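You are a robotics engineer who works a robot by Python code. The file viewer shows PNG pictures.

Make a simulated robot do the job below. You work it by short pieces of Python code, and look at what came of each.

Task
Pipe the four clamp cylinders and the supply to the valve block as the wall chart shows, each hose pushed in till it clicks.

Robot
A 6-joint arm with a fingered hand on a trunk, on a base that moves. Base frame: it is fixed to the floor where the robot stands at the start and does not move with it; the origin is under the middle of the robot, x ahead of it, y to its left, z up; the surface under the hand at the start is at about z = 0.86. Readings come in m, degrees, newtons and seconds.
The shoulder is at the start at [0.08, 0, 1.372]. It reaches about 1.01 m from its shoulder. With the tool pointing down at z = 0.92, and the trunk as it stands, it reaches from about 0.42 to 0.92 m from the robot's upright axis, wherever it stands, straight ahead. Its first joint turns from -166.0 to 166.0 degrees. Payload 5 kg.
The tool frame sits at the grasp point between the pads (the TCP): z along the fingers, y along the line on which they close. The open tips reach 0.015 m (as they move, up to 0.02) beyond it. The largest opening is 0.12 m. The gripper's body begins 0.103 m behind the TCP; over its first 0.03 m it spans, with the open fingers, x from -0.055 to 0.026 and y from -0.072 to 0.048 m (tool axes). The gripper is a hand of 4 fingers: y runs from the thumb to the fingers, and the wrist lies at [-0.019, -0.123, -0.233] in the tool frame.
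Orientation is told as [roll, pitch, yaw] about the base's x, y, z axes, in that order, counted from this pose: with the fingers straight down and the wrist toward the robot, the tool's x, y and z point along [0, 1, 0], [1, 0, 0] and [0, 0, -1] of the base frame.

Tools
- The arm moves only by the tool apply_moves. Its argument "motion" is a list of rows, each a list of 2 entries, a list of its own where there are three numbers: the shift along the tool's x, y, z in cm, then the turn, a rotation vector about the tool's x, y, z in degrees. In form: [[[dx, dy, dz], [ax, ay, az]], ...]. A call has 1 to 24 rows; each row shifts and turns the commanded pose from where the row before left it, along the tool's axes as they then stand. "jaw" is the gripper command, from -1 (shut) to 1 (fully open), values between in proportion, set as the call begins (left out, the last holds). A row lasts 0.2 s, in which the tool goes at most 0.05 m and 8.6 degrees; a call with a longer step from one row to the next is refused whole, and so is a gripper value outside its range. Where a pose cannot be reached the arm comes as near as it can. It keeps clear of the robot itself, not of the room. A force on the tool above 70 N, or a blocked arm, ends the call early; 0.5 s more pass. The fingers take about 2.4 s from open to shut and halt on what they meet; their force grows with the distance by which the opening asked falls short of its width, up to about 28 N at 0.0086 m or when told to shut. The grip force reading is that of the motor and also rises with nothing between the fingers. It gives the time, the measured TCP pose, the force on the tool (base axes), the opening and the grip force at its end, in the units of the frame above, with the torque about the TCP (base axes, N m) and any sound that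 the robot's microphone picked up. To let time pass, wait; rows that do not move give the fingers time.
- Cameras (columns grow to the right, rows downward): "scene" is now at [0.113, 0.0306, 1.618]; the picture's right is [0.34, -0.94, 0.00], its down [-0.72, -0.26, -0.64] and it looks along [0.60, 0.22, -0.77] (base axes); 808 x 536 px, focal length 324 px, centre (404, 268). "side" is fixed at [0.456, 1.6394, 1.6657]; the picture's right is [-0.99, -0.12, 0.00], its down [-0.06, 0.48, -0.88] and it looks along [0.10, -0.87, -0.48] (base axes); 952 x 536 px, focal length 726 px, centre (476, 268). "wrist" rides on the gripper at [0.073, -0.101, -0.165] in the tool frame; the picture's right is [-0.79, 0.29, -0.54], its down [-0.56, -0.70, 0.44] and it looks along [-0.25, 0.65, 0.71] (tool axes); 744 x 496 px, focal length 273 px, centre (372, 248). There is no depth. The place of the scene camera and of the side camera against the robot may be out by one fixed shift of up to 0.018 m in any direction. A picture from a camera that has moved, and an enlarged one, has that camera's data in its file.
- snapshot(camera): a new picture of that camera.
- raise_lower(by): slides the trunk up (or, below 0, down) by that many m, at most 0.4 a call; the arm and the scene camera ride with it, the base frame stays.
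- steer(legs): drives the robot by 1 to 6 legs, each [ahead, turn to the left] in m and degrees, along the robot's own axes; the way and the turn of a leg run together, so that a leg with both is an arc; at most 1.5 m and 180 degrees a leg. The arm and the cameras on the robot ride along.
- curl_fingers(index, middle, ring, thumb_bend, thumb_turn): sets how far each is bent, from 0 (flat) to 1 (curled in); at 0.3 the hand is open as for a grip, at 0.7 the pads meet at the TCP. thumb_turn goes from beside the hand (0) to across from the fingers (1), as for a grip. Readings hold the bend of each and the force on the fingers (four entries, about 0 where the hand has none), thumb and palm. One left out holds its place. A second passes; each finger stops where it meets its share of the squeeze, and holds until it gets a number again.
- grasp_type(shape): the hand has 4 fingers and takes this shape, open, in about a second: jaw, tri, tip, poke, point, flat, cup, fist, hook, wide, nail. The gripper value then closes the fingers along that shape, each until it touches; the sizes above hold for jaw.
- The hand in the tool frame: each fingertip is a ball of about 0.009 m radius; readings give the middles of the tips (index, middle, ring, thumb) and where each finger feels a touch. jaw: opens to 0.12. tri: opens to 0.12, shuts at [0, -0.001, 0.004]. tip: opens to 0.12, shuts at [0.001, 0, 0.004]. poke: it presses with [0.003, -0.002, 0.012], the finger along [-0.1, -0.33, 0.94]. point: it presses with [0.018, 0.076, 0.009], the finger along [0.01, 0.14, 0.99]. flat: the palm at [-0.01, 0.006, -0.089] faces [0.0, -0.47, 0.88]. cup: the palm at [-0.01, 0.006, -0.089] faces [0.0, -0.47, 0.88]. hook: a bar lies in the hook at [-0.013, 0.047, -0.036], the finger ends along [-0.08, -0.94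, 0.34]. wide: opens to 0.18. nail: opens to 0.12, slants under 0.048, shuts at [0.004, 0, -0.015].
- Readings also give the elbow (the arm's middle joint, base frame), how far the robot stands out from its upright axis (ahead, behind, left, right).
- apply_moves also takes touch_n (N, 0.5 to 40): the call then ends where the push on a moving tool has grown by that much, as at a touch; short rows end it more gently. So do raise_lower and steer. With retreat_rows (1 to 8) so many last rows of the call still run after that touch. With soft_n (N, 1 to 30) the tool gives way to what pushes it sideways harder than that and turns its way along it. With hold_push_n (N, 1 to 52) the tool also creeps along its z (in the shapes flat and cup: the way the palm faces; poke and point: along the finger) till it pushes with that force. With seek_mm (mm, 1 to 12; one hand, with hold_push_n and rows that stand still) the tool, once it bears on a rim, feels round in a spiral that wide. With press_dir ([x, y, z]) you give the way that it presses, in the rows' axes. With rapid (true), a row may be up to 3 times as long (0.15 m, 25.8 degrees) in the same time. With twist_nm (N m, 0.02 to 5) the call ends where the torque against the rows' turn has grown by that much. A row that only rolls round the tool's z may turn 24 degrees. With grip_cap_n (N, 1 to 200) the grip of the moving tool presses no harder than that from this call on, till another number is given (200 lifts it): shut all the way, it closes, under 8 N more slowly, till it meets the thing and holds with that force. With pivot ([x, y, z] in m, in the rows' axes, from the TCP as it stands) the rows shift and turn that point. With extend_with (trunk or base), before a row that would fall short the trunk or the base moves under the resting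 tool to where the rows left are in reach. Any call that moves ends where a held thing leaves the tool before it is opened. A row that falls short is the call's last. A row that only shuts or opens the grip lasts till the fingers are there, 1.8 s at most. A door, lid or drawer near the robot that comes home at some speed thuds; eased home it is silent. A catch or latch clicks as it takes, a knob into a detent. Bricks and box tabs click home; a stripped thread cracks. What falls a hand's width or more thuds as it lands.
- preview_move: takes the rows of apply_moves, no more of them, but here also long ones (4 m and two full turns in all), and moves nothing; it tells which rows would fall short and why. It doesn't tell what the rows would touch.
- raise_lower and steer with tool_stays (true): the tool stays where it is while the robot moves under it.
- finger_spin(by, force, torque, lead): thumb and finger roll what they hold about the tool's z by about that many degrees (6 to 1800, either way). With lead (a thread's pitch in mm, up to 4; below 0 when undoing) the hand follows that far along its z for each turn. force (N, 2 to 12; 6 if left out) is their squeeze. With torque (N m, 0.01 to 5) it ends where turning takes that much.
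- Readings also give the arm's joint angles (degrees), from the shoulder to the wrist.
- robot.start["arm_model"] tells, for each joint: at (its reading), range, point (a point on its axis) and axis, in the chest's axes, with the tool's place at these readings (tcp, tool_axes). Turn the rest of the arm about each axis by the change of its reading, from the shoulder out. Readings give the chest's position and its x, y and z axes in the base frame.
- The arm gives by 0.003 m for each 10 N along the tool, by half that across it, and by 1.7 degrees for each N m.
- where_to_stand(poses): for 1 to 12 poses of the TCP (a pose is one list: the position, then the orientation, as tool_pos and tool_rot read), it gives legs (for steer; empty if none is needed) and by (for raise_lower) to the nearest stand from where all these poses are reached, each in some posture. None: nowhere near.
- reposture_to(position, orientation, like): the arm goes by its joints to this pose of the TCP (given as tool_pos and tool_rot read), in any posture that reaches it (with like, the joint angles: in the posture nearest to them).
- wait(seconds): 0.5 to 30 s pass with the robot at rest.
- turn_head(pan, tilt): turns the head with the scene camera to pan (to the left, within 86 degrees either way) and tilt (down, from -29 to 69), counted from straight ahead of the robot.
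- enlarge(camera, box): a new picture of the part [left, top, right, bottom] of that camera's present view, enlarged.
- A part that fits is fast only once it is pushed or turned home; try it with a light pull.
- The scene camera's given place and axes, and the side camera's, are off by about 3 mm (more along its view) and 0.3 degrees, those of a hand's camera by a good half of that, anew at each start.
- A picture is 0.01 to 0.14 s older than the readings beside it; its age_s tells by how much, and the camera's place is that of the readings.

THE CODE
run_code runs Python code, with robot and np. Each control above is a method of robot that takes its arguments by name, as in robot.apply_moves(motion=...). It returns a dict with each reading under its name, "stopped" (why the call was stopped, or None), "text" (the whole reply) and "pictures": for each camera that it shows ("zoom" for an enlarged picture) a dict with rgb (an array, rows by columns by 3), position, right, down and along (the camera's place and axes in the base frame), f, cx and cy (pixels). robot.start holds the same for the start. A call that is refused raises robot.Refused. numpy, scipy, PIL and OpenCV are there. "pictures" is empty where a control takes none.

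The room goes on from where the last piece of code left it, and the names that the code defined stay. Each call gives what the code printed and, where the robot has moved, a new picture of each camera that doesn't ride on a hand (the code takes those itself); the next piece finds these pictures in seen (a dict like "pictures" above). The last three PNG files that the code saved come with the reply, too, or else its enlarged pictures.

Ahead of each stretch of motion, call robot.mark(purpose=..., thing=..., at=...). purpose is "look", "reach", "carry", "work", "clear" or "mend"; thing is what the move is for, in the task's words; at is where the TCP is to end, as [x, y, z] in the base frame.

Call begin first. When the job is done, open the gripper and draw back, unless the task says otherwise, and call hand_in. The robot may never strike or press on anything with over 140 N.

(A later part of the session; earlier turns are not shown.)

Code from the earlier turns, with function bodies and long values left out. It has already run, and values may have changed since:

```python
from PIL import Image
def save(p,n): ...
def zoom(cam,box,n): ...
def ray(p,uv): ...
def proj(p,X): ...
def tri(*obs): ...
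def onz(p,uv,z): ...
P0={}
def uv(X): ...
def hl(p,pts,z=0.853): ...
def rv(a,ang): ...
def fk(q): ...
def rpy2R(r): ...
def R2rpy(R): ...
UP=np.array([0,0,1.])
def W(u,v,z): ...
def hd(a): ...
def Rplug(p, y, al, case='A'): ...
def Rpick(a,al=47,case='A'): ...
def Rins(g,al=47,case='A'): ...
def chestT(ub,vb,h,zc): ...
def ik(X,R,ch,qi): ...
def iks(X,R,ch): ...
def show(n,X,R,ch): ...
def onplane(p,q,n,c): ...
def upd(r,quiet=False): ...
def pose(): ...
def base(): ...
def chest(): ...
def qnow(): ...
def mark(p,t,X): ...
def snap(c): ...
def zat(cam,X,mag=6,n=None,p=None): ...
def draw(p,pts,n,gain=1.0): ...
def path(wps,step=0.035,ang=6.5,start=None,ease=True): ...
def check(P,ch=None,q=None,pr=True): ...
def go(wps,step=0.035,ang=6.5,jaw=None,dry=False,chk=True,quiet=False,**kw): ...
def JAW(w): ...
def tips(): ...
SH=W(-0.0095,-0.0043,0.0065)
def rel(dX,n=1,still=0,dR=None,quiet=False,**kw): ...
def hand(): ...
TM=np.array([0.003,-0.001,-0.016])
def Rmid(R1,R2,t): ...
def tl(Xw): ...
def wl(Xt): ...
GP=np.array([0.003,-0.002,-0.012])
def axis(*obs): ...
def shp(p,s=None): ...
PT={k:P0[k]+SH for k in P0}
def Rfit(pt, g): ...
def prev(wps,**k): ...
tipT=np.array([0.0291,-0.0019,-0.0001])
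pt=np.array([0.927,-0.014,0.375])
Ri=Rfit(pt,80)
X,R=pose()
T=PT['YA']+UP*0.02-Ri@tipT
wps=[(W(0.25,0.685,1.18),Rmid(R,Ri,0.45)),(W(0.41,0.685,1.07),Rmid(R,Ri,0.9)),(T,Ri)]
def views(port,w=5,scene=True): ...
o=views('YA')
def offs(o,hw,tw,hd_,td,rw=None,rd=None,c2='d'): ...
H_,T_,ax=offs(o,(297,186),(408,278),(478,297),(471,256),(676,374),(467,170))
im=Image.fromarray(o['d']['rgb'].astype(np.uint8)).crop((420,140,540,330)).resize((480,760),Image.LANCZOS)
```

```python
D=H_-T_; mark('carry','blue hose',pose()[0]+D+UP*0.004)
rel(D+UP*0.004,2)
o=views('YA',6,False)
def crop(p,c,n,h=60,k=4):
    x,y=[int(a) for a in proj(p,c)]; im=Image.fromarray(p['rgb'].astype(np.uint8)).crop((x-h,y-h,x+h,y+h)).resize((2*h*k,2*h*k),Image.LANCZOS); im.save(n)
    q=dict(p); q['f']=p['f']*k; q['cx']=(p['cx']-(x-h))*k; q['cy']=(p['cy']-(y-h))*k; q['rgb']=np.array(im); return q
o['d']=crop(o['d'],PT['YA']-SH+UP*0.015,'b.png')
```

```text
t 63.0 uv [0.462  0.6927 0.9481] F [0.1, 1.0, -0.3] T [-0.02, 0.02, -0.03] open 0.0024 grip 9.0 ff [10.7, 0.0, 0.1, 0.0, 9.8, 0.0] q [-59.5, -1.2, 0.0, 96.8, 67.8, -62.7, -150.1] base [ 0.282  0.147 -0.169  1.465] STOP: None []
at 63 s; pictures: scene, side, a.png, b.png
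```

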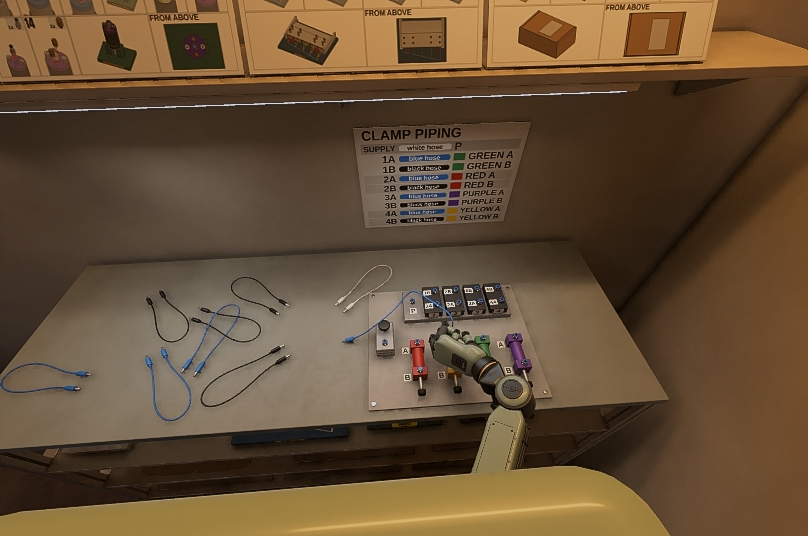

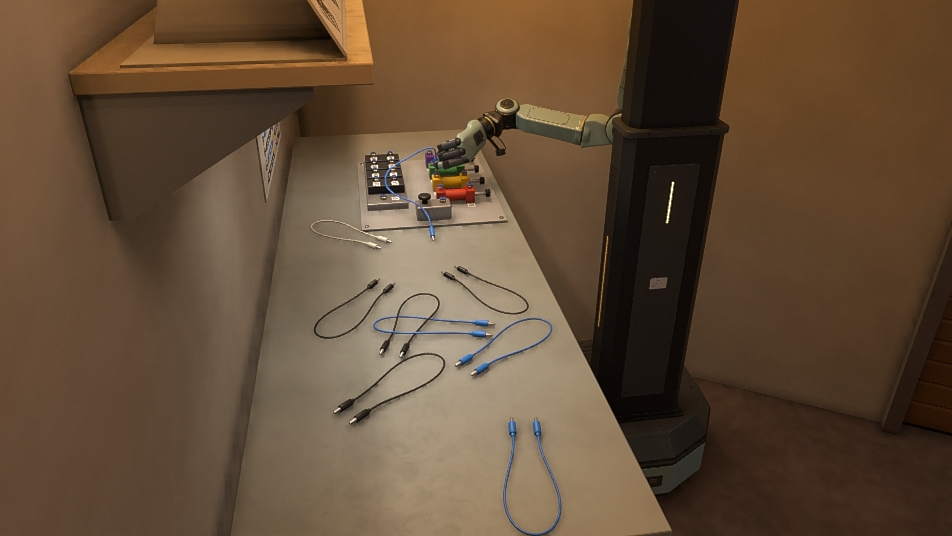

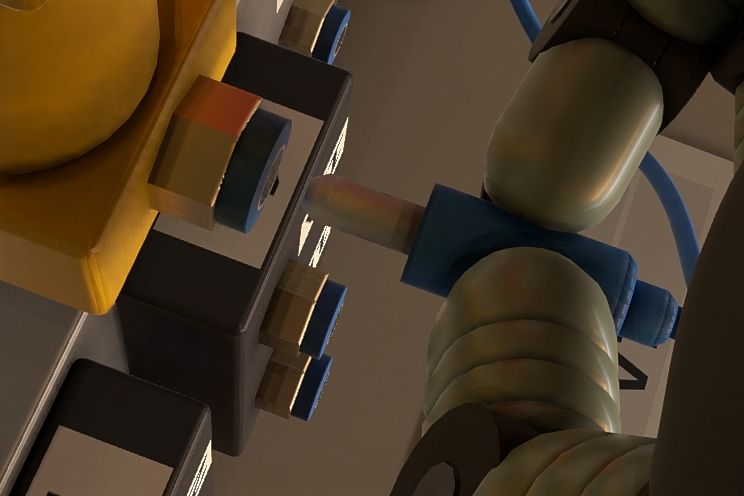

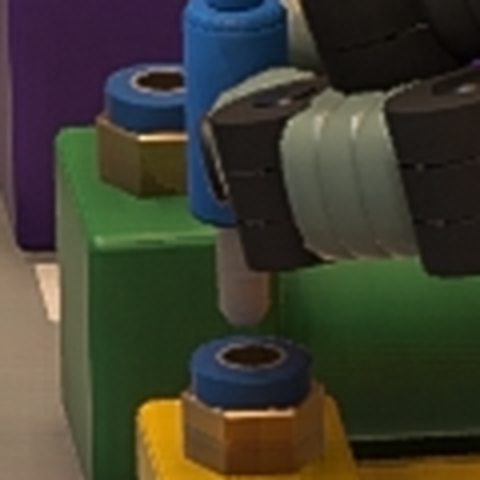

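```python
H_,T_,ax=offs(o,(270,177),(306,195),(251,356),(246,323))
D=H_-T_; mark('work','blue hose',pose()[0]+D-UP*0.013)
rel(D*[1,1,0]-UP*0.002,1)
r=rel(-UP*0.016,8,touch_n=9); hand()
o=views('YA',6,False); o['d']=crop(o['d'],PT['YA']-SH+UP*0.015,'b.png')
```

```text
hole [0.4622 0.6838 0.9185] [0.5, 0.5] tip [0.4624 0.6844 0.9229] [0.2, 0.2] tip in tool [ 0.0263 -0.0022  0.002 ] hole-tip [-0.0002 -0.0006 -0.0045]
t 63.7 uv [0.4622 0.6931 0.9472] F [0.1, 0.4, 0.2] T [-0.01, 0.01, 0.03] open 0.0024 grip 8.7 ff [10.5, 0.0, 0.0, 0.0, 9.8, 0.0] q [-59.4, -1.0, 0.0, 96.3, 68.1, -63.3, -150.7] base [ 0.282  0.147 -0.169  1.465] STOP: None []
t 65.8 uv [0.4618 0.691  0.9316] F [-0.1, 0.3, 4.3] T [-0.02, 0.05, -0.04] open 0.0012 grip 20.6 ff [20.5, 0.0, 0.0, 0.0, 19.9, 0.0] q [-59.1, -1.1, 0.0, 93.8, 69.5, -62.5, -153.5] base [ 0.282  0.147 -0.169  1.466] STOP: None []
tips [0.005, 0.0099, -0.0142] [-0.0002, -0.0149, -0.0161] touch [[0.0011, 0.0026, -0.0066], None, None, [-0.0012, -0.0082, -0.0088]] bend [0.75, 1.0, 1.0, 0.48, 1.0]
at 66 s; pictures: scene, side, a.png, b.png
```

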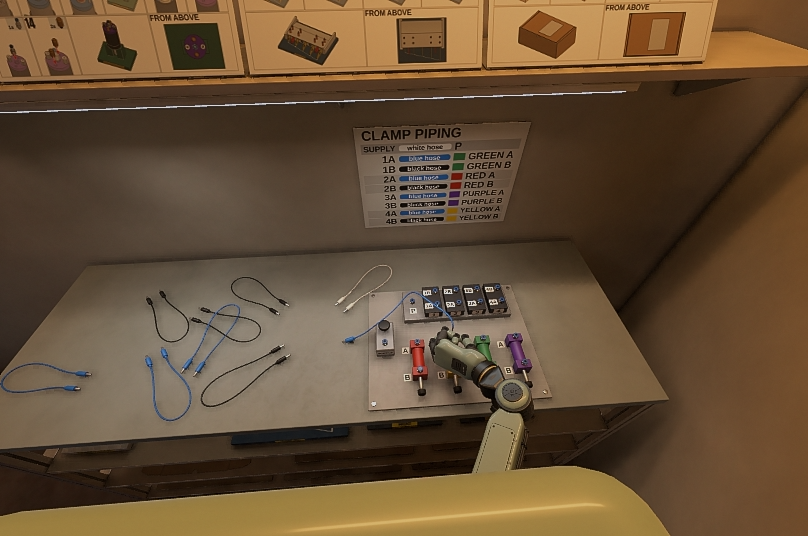

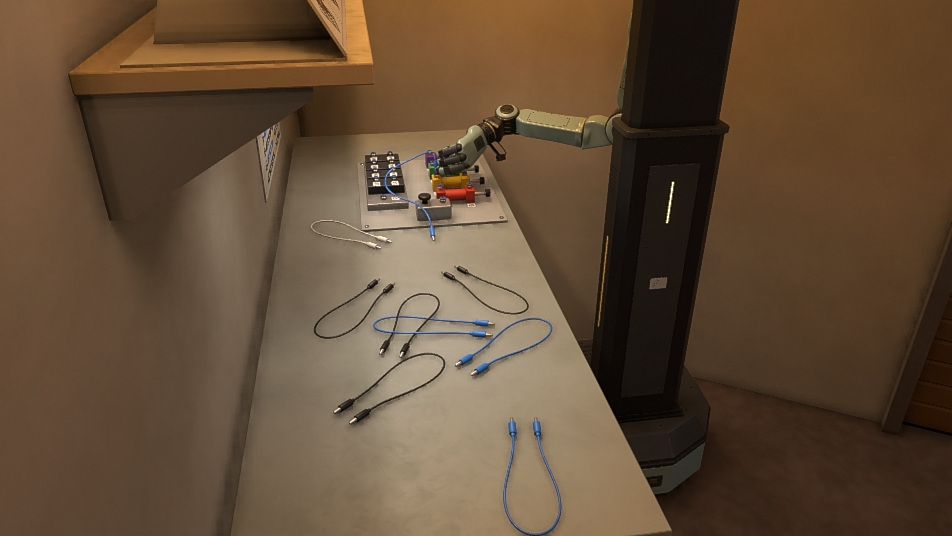

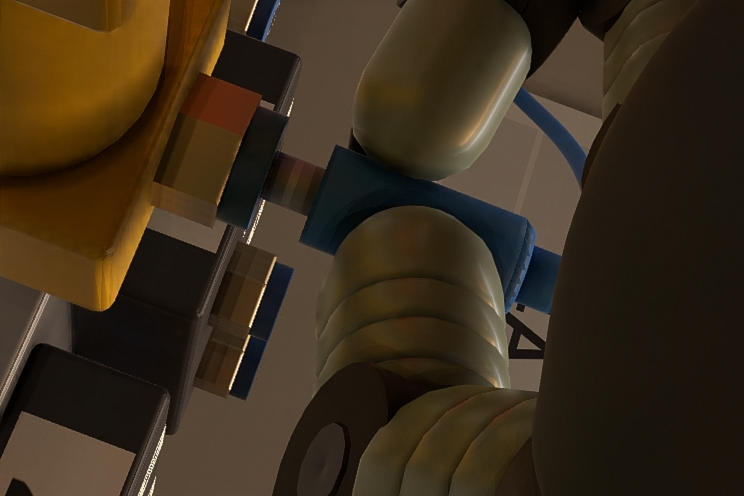

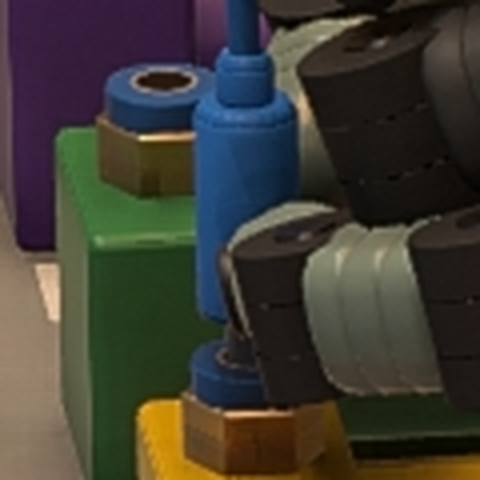

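```python
r=rel(-UP*0.009,6,touch_n=16); hand(); print(r['text'][-400:])
o=views('YA',6,False); o['d']=crop(o['d'],PT['YA']-SH+UP*0.015,'b.png')
```

```text
t 67.5 uv [0.4624 0.6919 0.9274] F [1.6, -0.3, 10.0] T [-0.05, 0.07, 0.04] open 0.0021 grip 20.5 ff [20.0, 0.1, 0.1, 0.0, 20.5, 0.1] q [-59.2, -1.0, 0.0, 92.7, 70.0, -62.0, -154.6] base [ 0.282  0.147 -0.169  1.466] STOP: None []
tips [0.0047, 0.0094, -0.0141] [0.0005, -0.0142, -0.0158] touch [[0.0012, 0.0035, -0.0074], None, None, [0.0012, -0.0076, -0.0095]] bend [0.75, 1.0, 1.0, 0.48, 1.0]
 70.0, -62.0, -154.6]
elbow: [0.2682, -0.3137, 1.057]
joints allow a turn about the tool's z of: [80.0, -70.0]
trunk travel left (down, up): [-0.745, 0.095]
robot x, y, heading: [0.2201, -0.2299, -74.0]
stands out: [0.333, 0.296, 0.55, 0.338]
chest position: [0.2157, -0.2268, 1.4655]
chest axes: [[0.2804, -0.9599, 0.0001], [0.9599, 0.2804, 0.0005], [-0.0005, 0.0, 1.0]]
head pan, tilt: [86.0, 47.9]
at 68 s; pictures: scene, side, a.png, b.png
```

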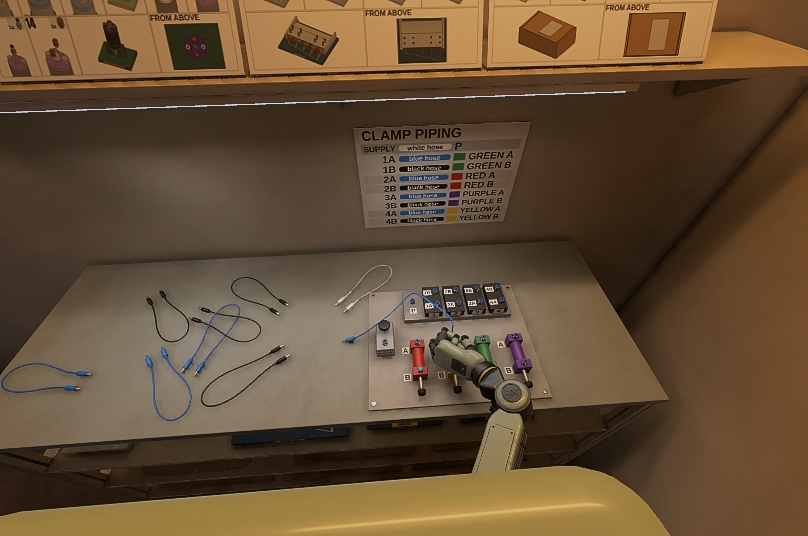

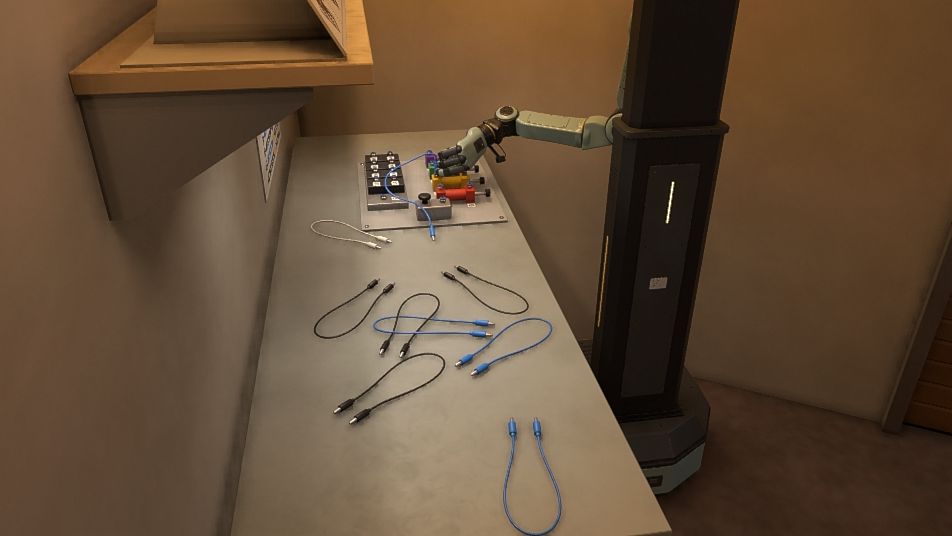

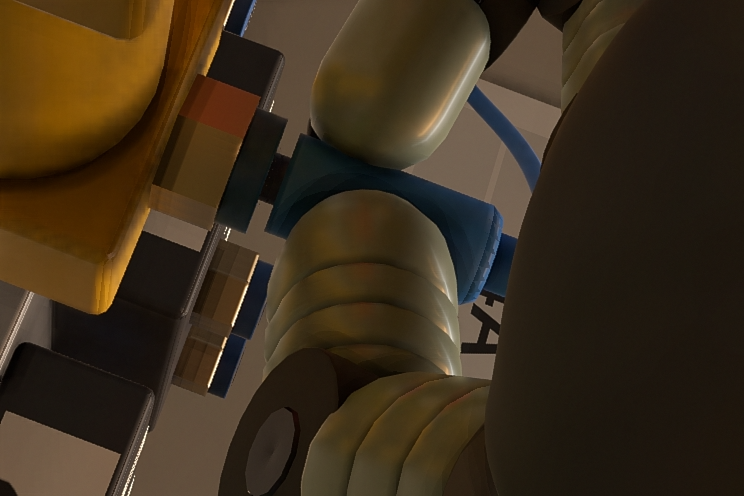

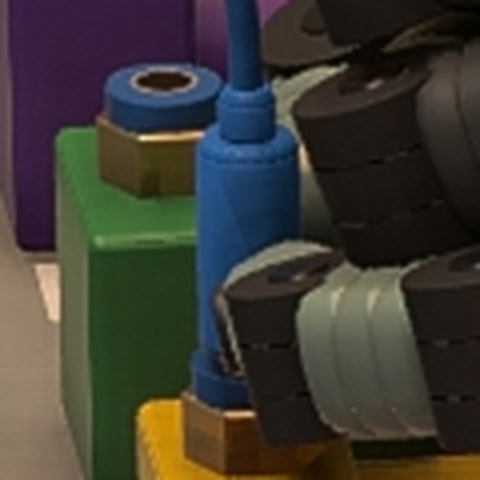

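```python
r=rel(-UP*0.007,5,touch_n=12,grip_cap_n=200); hand(); print(r['text'][-200:]); print([k for k in r.keys()])
o=views('YA',6,False); o['d']=crop(o['d'],PT['YA']-SH+UP*0.015,'b.png')
```

```text
t 68.8 uv [0.4618 0.6915 0.9245] F [1.0, -0.1, 20.8] T [-0.03, 0.18, -0.02] open 0.0021 grip 27.8 ff [34.0, 0.1, 0.0, 0.1, 26.7, 0.0] q [-59.2, -0.8, 0.0, 91.9, 70.5, -61.7, -155.5] base [ 0.282  0.147 -0.169  1.467] STOP: None ['heard: snap']
tips [0.0042, 0.0104, -0.0143] [0.0005, -0.0142, -0.0158] touch [[0.0023, 0.0028, -0.0069], None, None, [0.0021, -0.0072, -0.0091]] bend [0.75, 1.0, 1.0, 0.48, 1.0]
ut: [0.333, 0.296, 0.55, 0.338]
chest position: [0.2126, -0.2274, 1.467]
chest axes: [[0.2804, -0.9599, 0.0005], [0.9599, 0.2804, 0.0016], [-0.0016, 0.0, 1.0]]
head pan, tilt: [86.0, 47.9]
heard: snap
['stopped', 'text', 'time_s', 'tool_pos', 'tool_rot', 'ft_force', 'wrist_torque', 'opening', 'gripper_force', 'shape', 'bend', 'finger forces', 'fingertips', 'touch', 'joint angles', 'elbow', "joints allow a turn about the tool's z of", 'trunk travel left (down, up)', 'robot x, y, heading', 'stands out', 'chest position', 'chest axes', 'head pan, tilt', 'heard', 'pictures']
at 69 s; pictures: scene, side, a.png, b.png
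```

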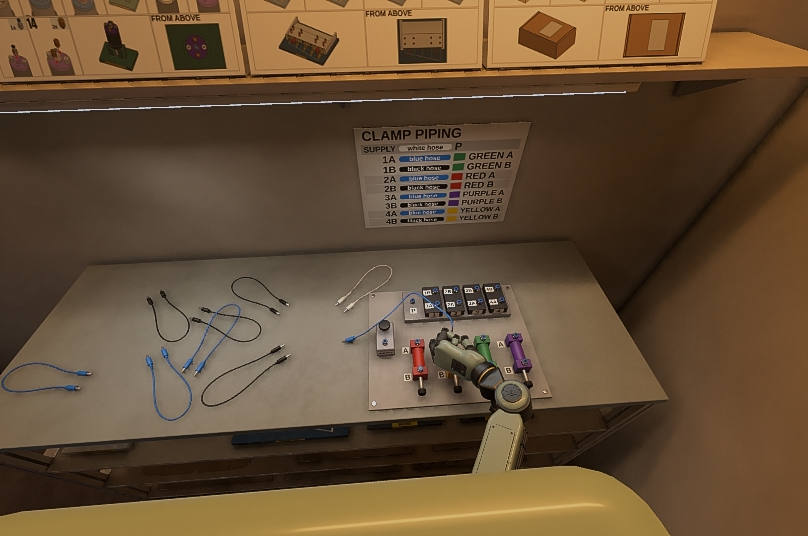

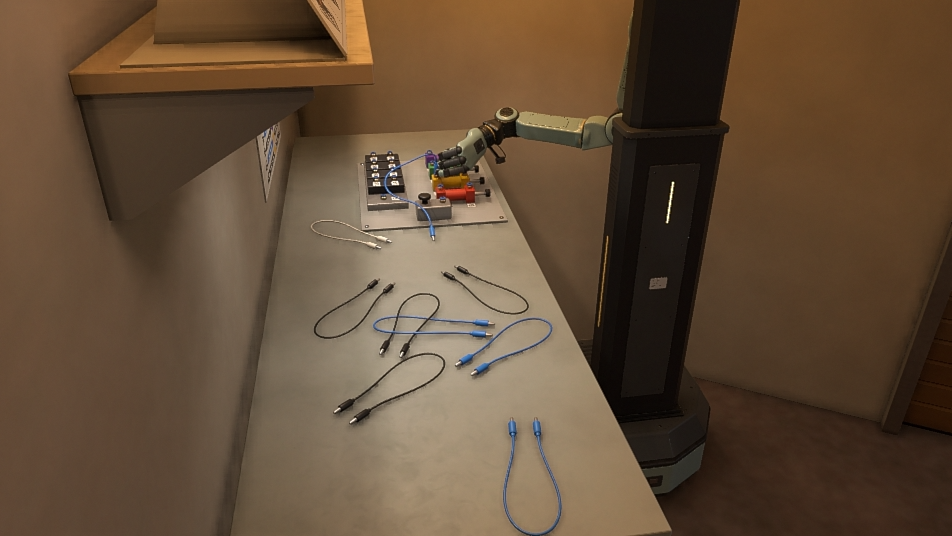

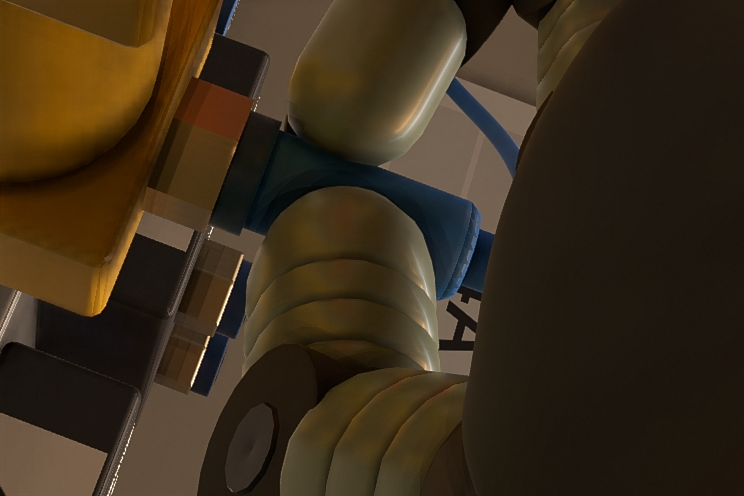

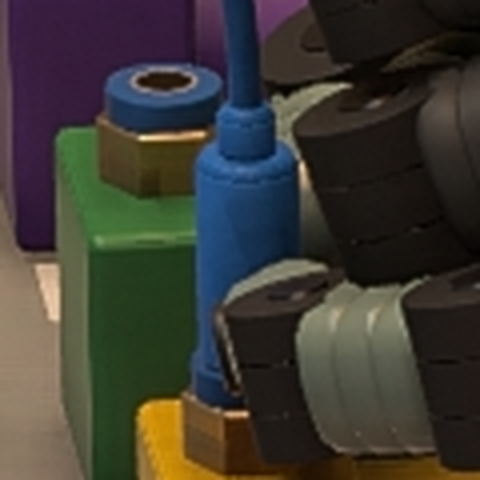

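```python
X,R=pose(); mark('work','blue hose',X+UP*0.002)
r=rel(UP*0.017,6,still=1); hand()
o=views('YA',6,False); s_=zat('scene',W(0.2,0.74,0.87),4,'c.png'); d_=zat('side',W(0.25,0.74,0.9),5,'b.png')
```

```text
t 70.4 uv [0.463  0.6918 0.9289] F [1.6, 0.4, -9.1] T [0.03, -0.12, 0.01] open 0.001 grip 28.0 ff [26.0, 0.0, 0.1, 0.0, 26.2, 0.0] q [-59.1, -1.0, 0.0, 93.3, 69.6, -62.4, -153.9] base [ 0.282  0.147 -0.169  1.466] STOP: None []
tips [0.0048, 0.0091, -0.0139] [0.0035, -0.0144, -0.0158] touch [[0.0044, 0.003, -0.0084], None, None, [0.0048, -0.008, -0.0077]] bend [0.75, 1.0, 1.0, 0.48, 1.0]
at 70 s; pictures: scene, side, a.png, c.png, b.png
```

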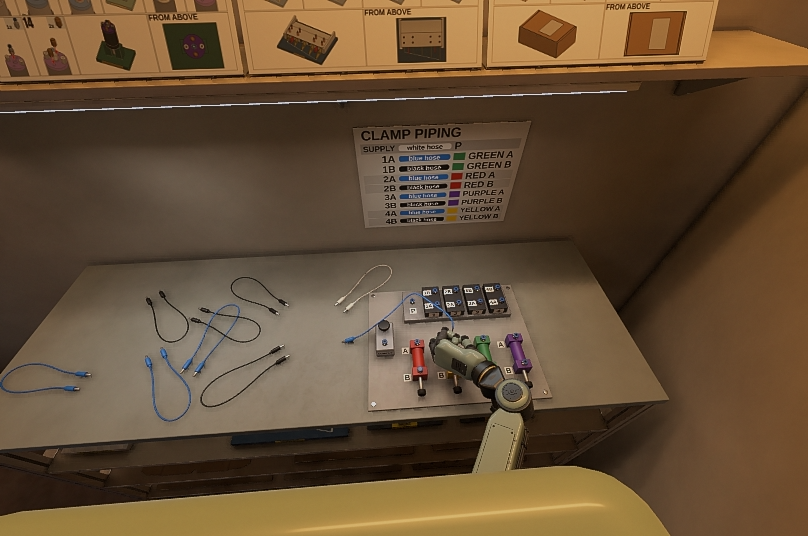

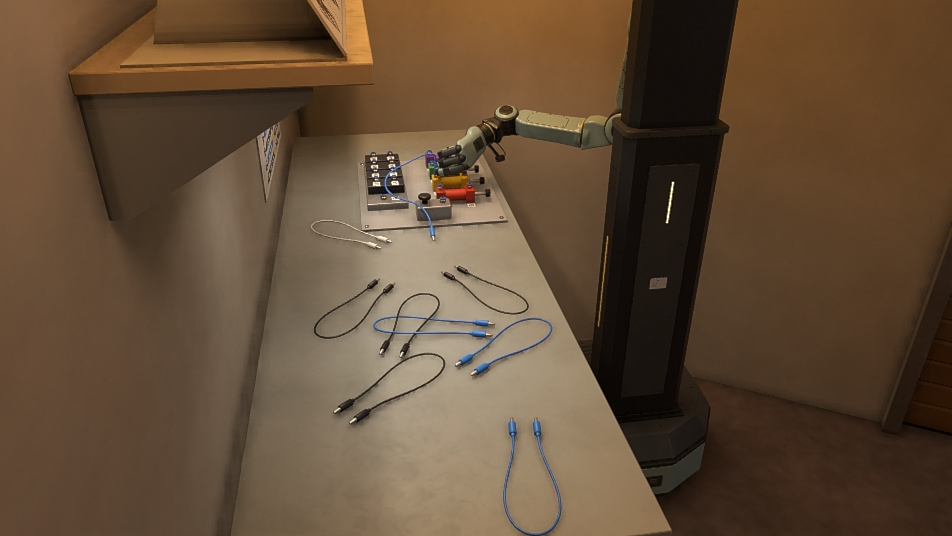

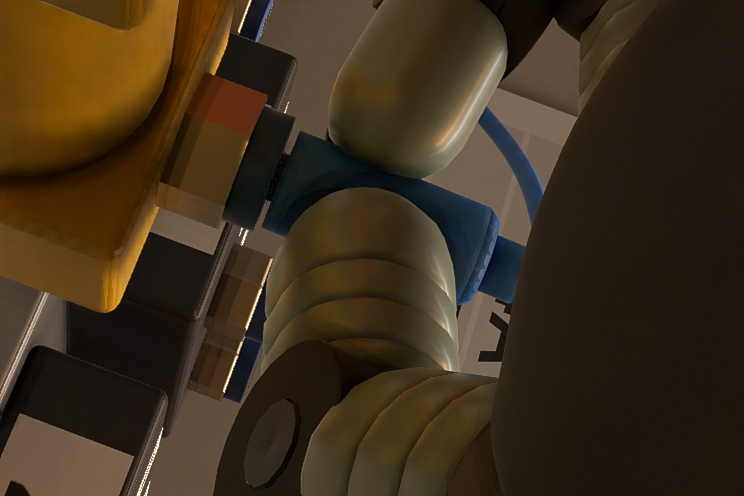

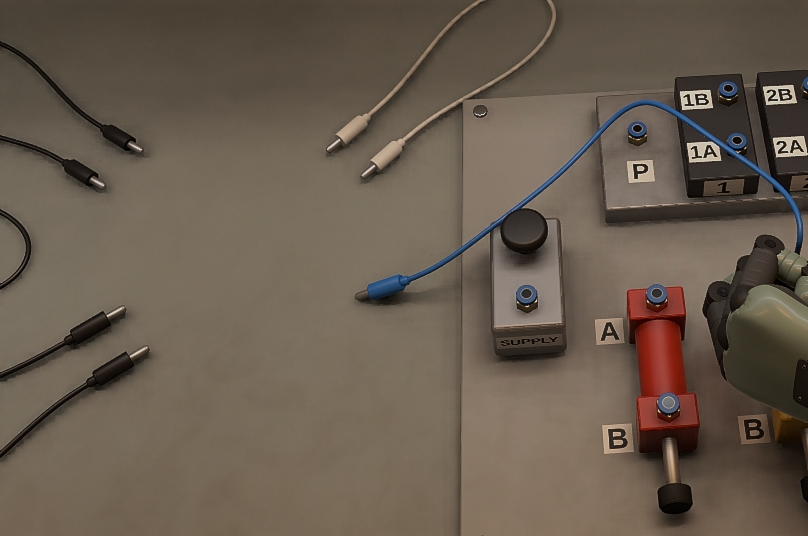

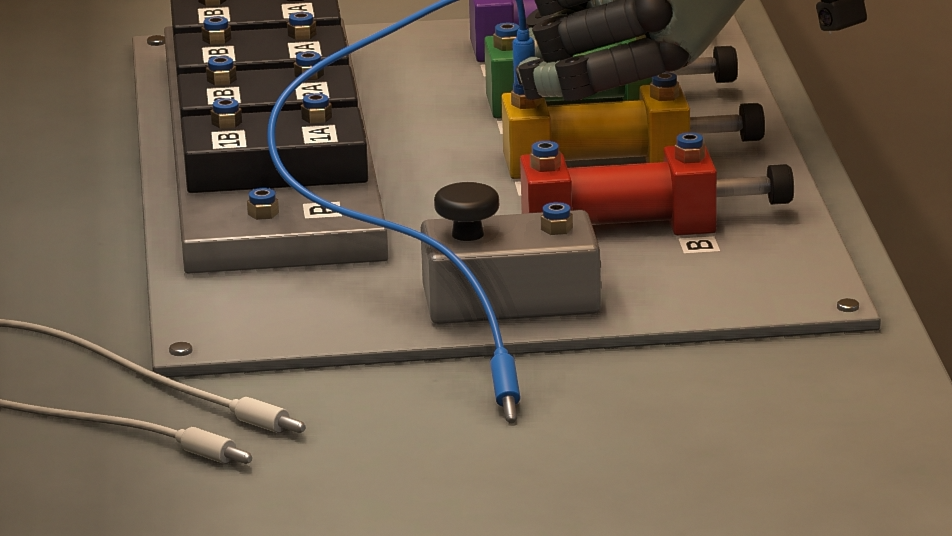

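```python
X,R=pose(); g=hd(80)
mark('clear','blue hose',X-g*0.06+UP*0.07)
rel(-UP*0.004,1,still=1,jaw=JAW(0.034)); hand()
X,R=pose()
go([(X-g*0.03+UP*0.008,R),(X-g*0.06+UP*0.07,R)],step=0.02)
s_=zat('scene',W(0.2,0.72,0.87),6,'a.png'); d_=zat('side',W(0.22,0.73,0.88),6,'b.png')
```

```text
t 71.2 uv [0.4637 0.6912 0.929 ] F [-0.5, -0.3, 0.8] T [0.0, 0.01, 0.01] open 0.0041 grip 0.1 ff [0.3, 0.0, 0.0, 0.0, 0.2, 0.0] q [-59.1, -1.0, 0.0, 93.1, 69.7, -62.3, -154.1] base [ 0.282  0.147 -0.169  1.466] STOP: None []
tips [0.0055, 0.0104, -0.0142] [0.0033, -0.017, -0.0159] touch None bend [0.74, 1.0, 1.0, 0.48, 1.0]
rows 7 maxerr 0.0000 maxstep [1. 2. 4. 1. 2. 3.] qmin [ -59.   -9.   93.   66.  -70. -154.] qmax [ -55.   -1.  113.   70.  -62. -144.] end [ -55.   -8.  113.   66.  -70. -144.] elbow min z 1.06 end elbow [0.35 0.13 1.06]
t 73.3 uv [0.452  0.6318 0.9985] F [-0.1, -0.5, 0.1] T [0.0, 0.02, 0.03] open 0.0344 grip 0.0 ff [0.1, 0.1, 0.0, 0.2, 0.0, 0.1] q [-55.4, -8.6, 0.0, 112.6, 65.9, -70.3, -143.5] base [ 0.282  0.147 -0.169  1.466] STOP: None []
at 73 s; pictures: scene, side, a.png, b.png
```

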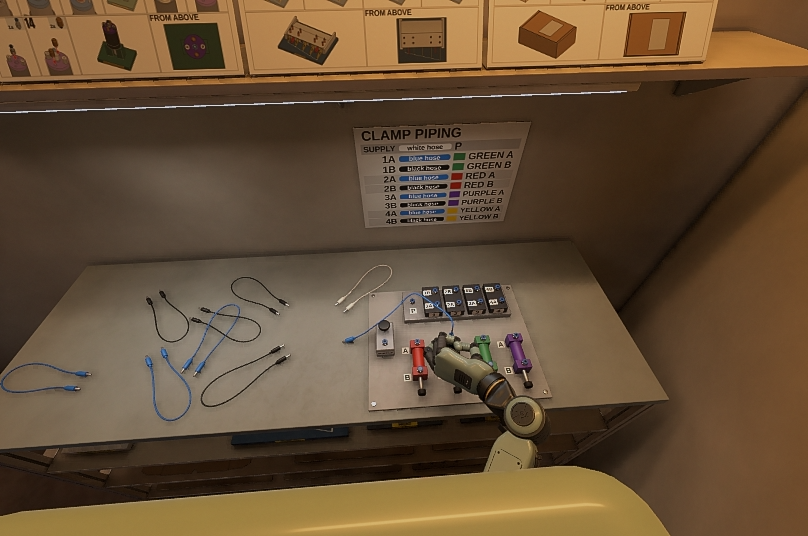

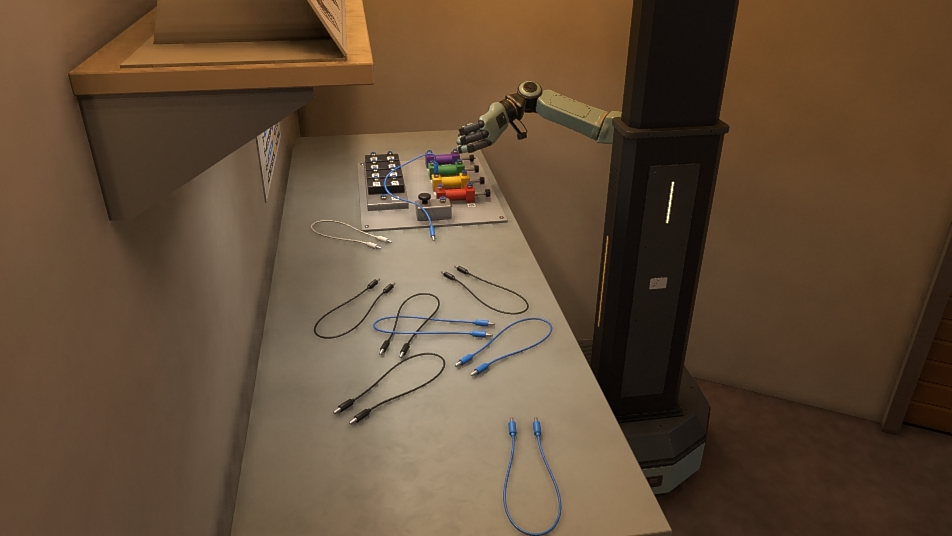

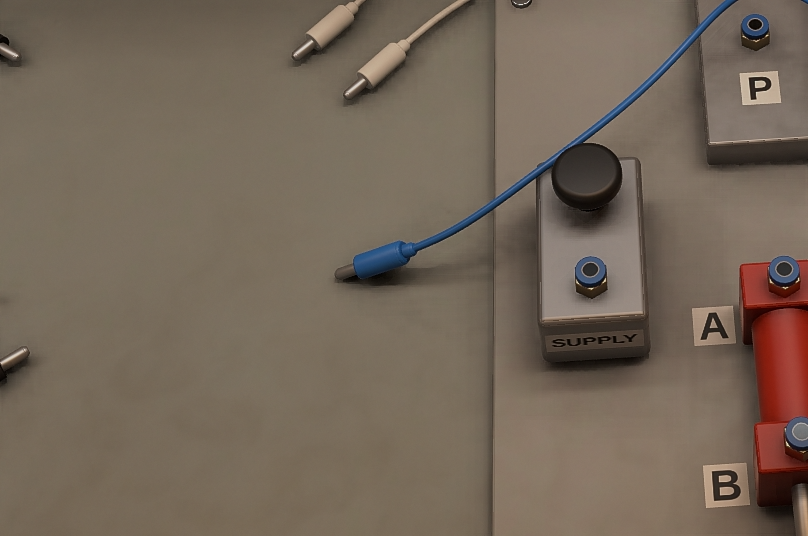

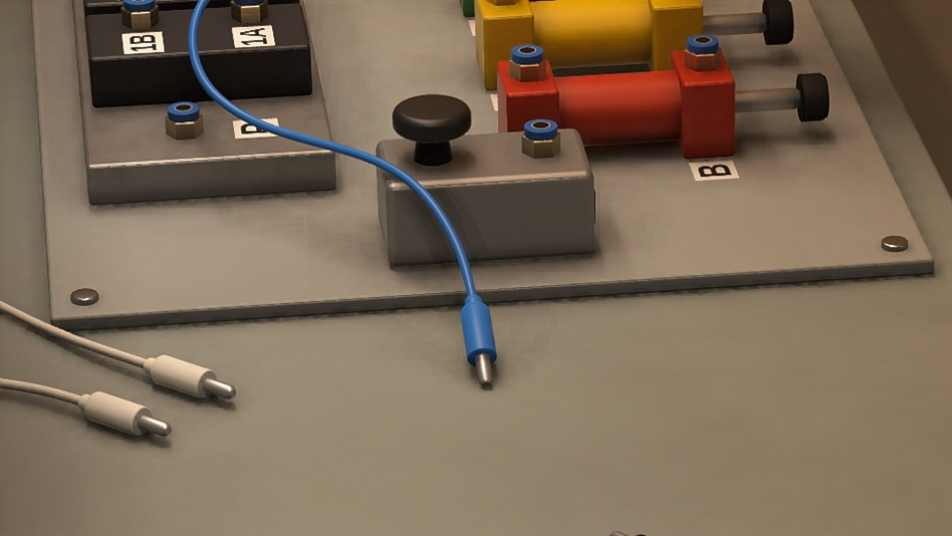

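```python
SH=W(-0.0125,-0.0043,0.0075); PT={k:P0[k]+SH for k in P0}
def fix(p,px,Xw):
    o,d=ray(p,px); e=(Xw-o)-d*((Xw-o)@d); return shp(p,e)
def plug3(s,d,ts,fs,rs,td,fd,rd):
    T_,e1=tri((s,ts),(d,td)); F_,e2=tri((s,fs),(d,fd)); B_,e3=tri((s,rs),(d,rd))
    ax=axis((s,ts,rs),(d,td,rd)); a=uv(ax)
    print('tip',uv(T_),e1,'front',uv(F_),e2,'rear',uv(B_),e3,'dir %.1f slant %.1f'%(np.degrees(np.arctan2(a[1],a[0]))%360,np.degrees(np.arcsin(-a[2]))))
    return T_,F_,B_,ax
sf=fix(s_,(591,269),PT['S']); df=fix(d_,(540,125),PT['S']); print(uv(sf['position']-s_['position']-SH),uv(df['position']-d_['position']-SH))
T_,F_,B_,ax=plug3(sf,df,(335,275),(357,267),(403,252),(487,384),(482,355),(476,308))
```

```text
[-0.0014  0.0066 -0.0058] [ 0.0125 -0.0019 -0.0058]
tip [0.151  0.7273 0.8619] [0.5, 0.5] front [0.1629 0.7274 0.8691] [0.9, 0.9] rear [0.1865 0.7275 0.8797] [0.4, 0.4] dir 180.1 slant 26.9
at 73 s; pictures: none, as the robot has not moved
```

```python
def fix(p,px,Xw):
    p=shp(p); o,d=ray(p,px); e=(Xw-o)-d*((Xw-o)@d); return shp(p,e)
def gripT(F,ax,al,s=0.017,off=0.0015,yaw=0,case='A'):
    h=ax*[1,1,0]; h/=np.linalg.norm(h); y=np.cross(h,UP)*(1 if case=='A' else -1)
    R=Rplug(ax,y,al,case); n=R[:,2]-ax*(R[:,2]@ax); n/=np.linalg.norm(n)
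    G=F-ax*s-n*off; G[2]=max(G[2],0.8715)
    if yaw: R=rv(UP,np.radians(yaw))@R
    return G-R@TM,R
TM=np.array([0.004,-0.0015,-0.015])
T,Rp=gripT(F_,ax,55); X,R=pose(); print(uv(T))
Hv=T-Rp[:,2]*0.03
wps=[(W(0.32,0.66,1.02),Rmid(R,Rp,0.55)),(Hv+UP*0.03,Rp),(Hv,Rp)]
prev(wps)
mark('reach','blue hose',T)
go(wps,jaw=JAW(0.028),chk=False); hand()
w_=zat('wrist',F_,4,'a.png'); d_=zat('side',F_-SH+UP*0.02,6,'b.png'); s_=zat('scene',F_-SH,6,'c.png')
```

```text
[0.1792 0.7289 0.8627]
rows 20 maxerr 0.0000 maxstep [ 4.  3.  5.  7.  3. 12.] qmin [-105.  -11.   89.   -4.  -72. -143.] qmax [-55.  15. 125.  66. -58.  18.] end [-105.   14.   89.   -3.  -65.   18.] elbow min z 1.06 end elbow [0.32 0.28 1.08]
preview: every row is in reach
fingertips at the last pose, as now bent (base frame): [[0.777, 0.037, 0.908], [0.754, 0.009, 0.946], [0.757, -0.015, 0.952], [0.727, 0.021, 0.909]]
t 77.8 uv [0.1825 0.7309 0.8946] F [-0.9, -0.1, 0.0] T [0.03, -0.01, 0.02] open 0.0265 grip 0.1 ff [0.0, 0.0, 0.0, 0.0, 0.0, 0.0] q [-104.8, 14.5, 0.0, 88.7, -3.0, -65.5, 18.2] base [ 0.282  0.147 -0.169  1.466] STOP: None []
tips [0.0041, 0.0226, -0.0149] [0.0024, -0.0237, -0.0154] touch None bend [0.71, 0.93, 0.95, 0.48, 1.0]
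at 78 s; pictures: scene, side, a.png, b.png, c.png
```

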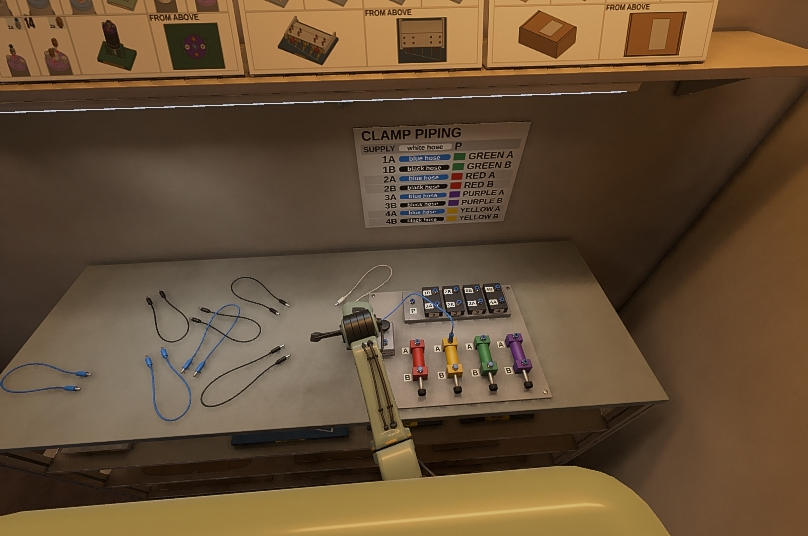

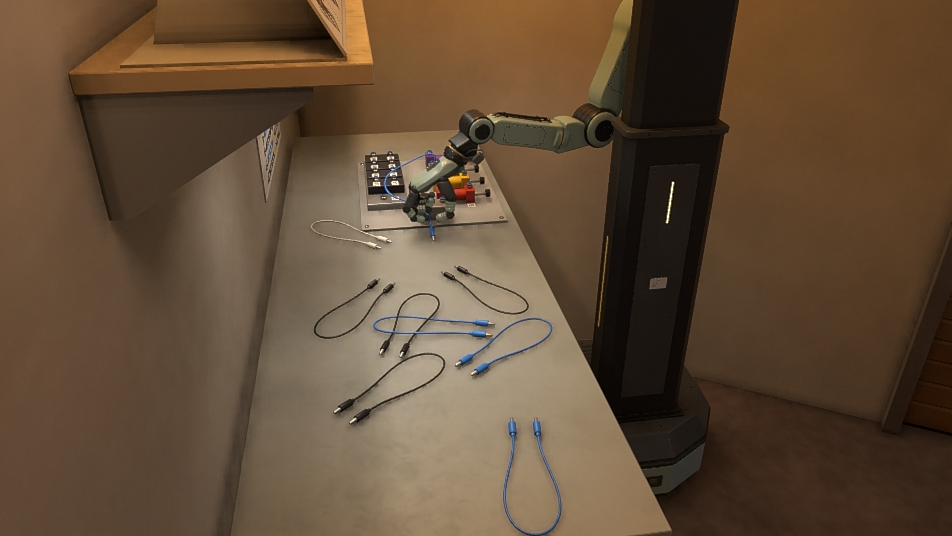

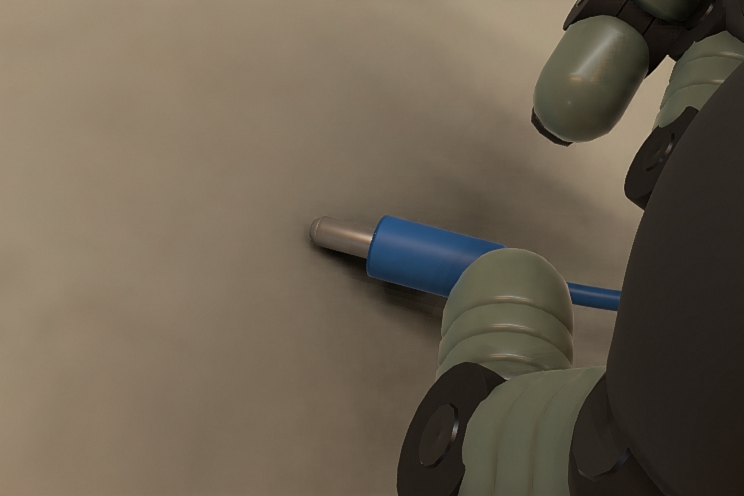

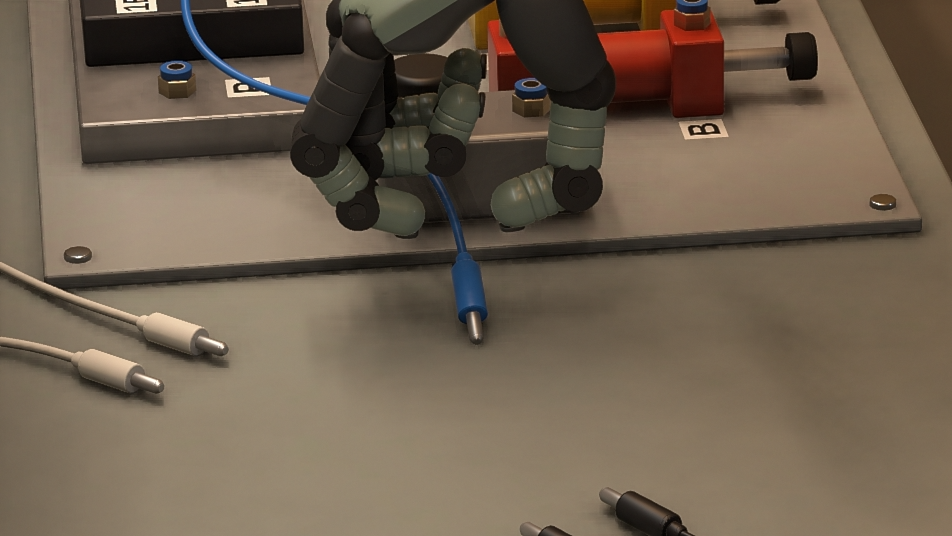

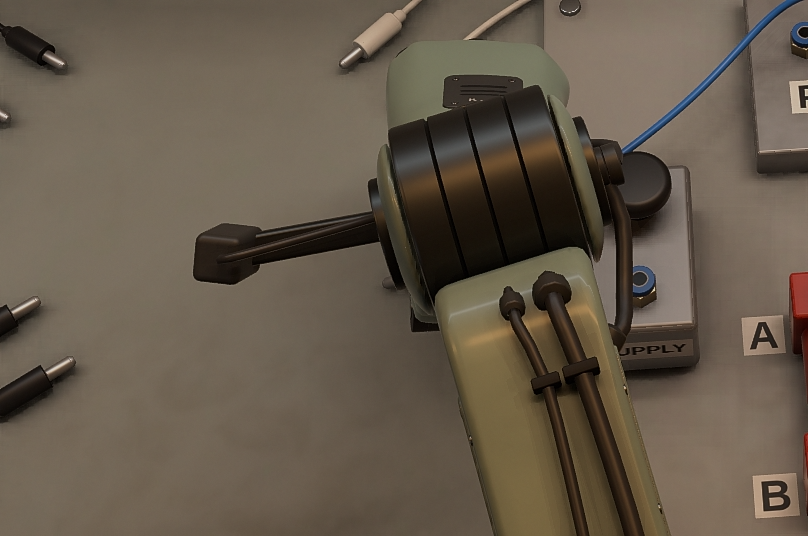

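```python
T2,e=tri((w_,(311,231)),(shp(d_),(476,342))); F2,e2=tri((w_,(374,246)),(shp(d_),(472,313))); print(uv(T2),e,uv(F2),e2,uv(F_))
T,Rp=gripT(F2,ax,55); print(uv(T))
mark('reach','blue hose',T)
go([(T,Rp)],step=0.01,chk=False); hand()
w_=zat('wrist',wl(GP),4,'a.png')
rel([0,0,0],1,jaw=-1.0,grip_cap_n=15); hand()
w_=zat('wrist',wl(GP),4,'b.png'); d_=zat('side',wl(GP)-SH,6,'c.png')
```

```text
[0.1518 0.729  0.861 ] [0.2, 0.2] [0.1637 0.7289 0.8685] [0.4, 0.4] [0.1629 0.7274 0.8691]
[0.18   0.7304 0.8621]
t 79.4 uv [0.1796 0.7317 0.8591] F [0.7, 0.4, -0.1] T [-0.03, 0.0, 0.02] open 0.0265 grip 0.0 ff [0.1, 0.1, 0.0, 0.1, 0.0, 0.0] q [-105.0, 14.4, 0.0, 83.2, -3.0, -60.0, 18.1] base [ 0.282  0.147 -0.169  1.466] STOP: None []
tips [0.0041, 0.0226, -0.0149] [0.0024, -0.0237, -0.0154] touch None bend [0.71, 0.93, 0.95, 0.48, 1.0]
t 81.8 uv [0.1819 0.7307 0.859 ] F [-0.6, 0.1, 1.1] T [0.01, 0.01, 0.01] open 0.0026 grip 6.5 ff [6.5, 0.1, 0.0, 0.0, 6.5, 0.0] q [-105.0, 14.3, 0.0, 83.3, -2.9, -60.0, 18.1] base [ 0.282  0.147 -0.169  1.466] STOP: None []
tips [0.0044, 0.0086, -0.0145] [0.003, -0.0161, -0.0165] touch [[0.0007, 0.0025, -0.0081], None, None, [0.0019, -0.0098, -0.0076]] bend [0.75, 0.95, 0.97, 0.48, 1.0]
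at 82 s; pictures: scene, side, a.png, b.png, c.png
```

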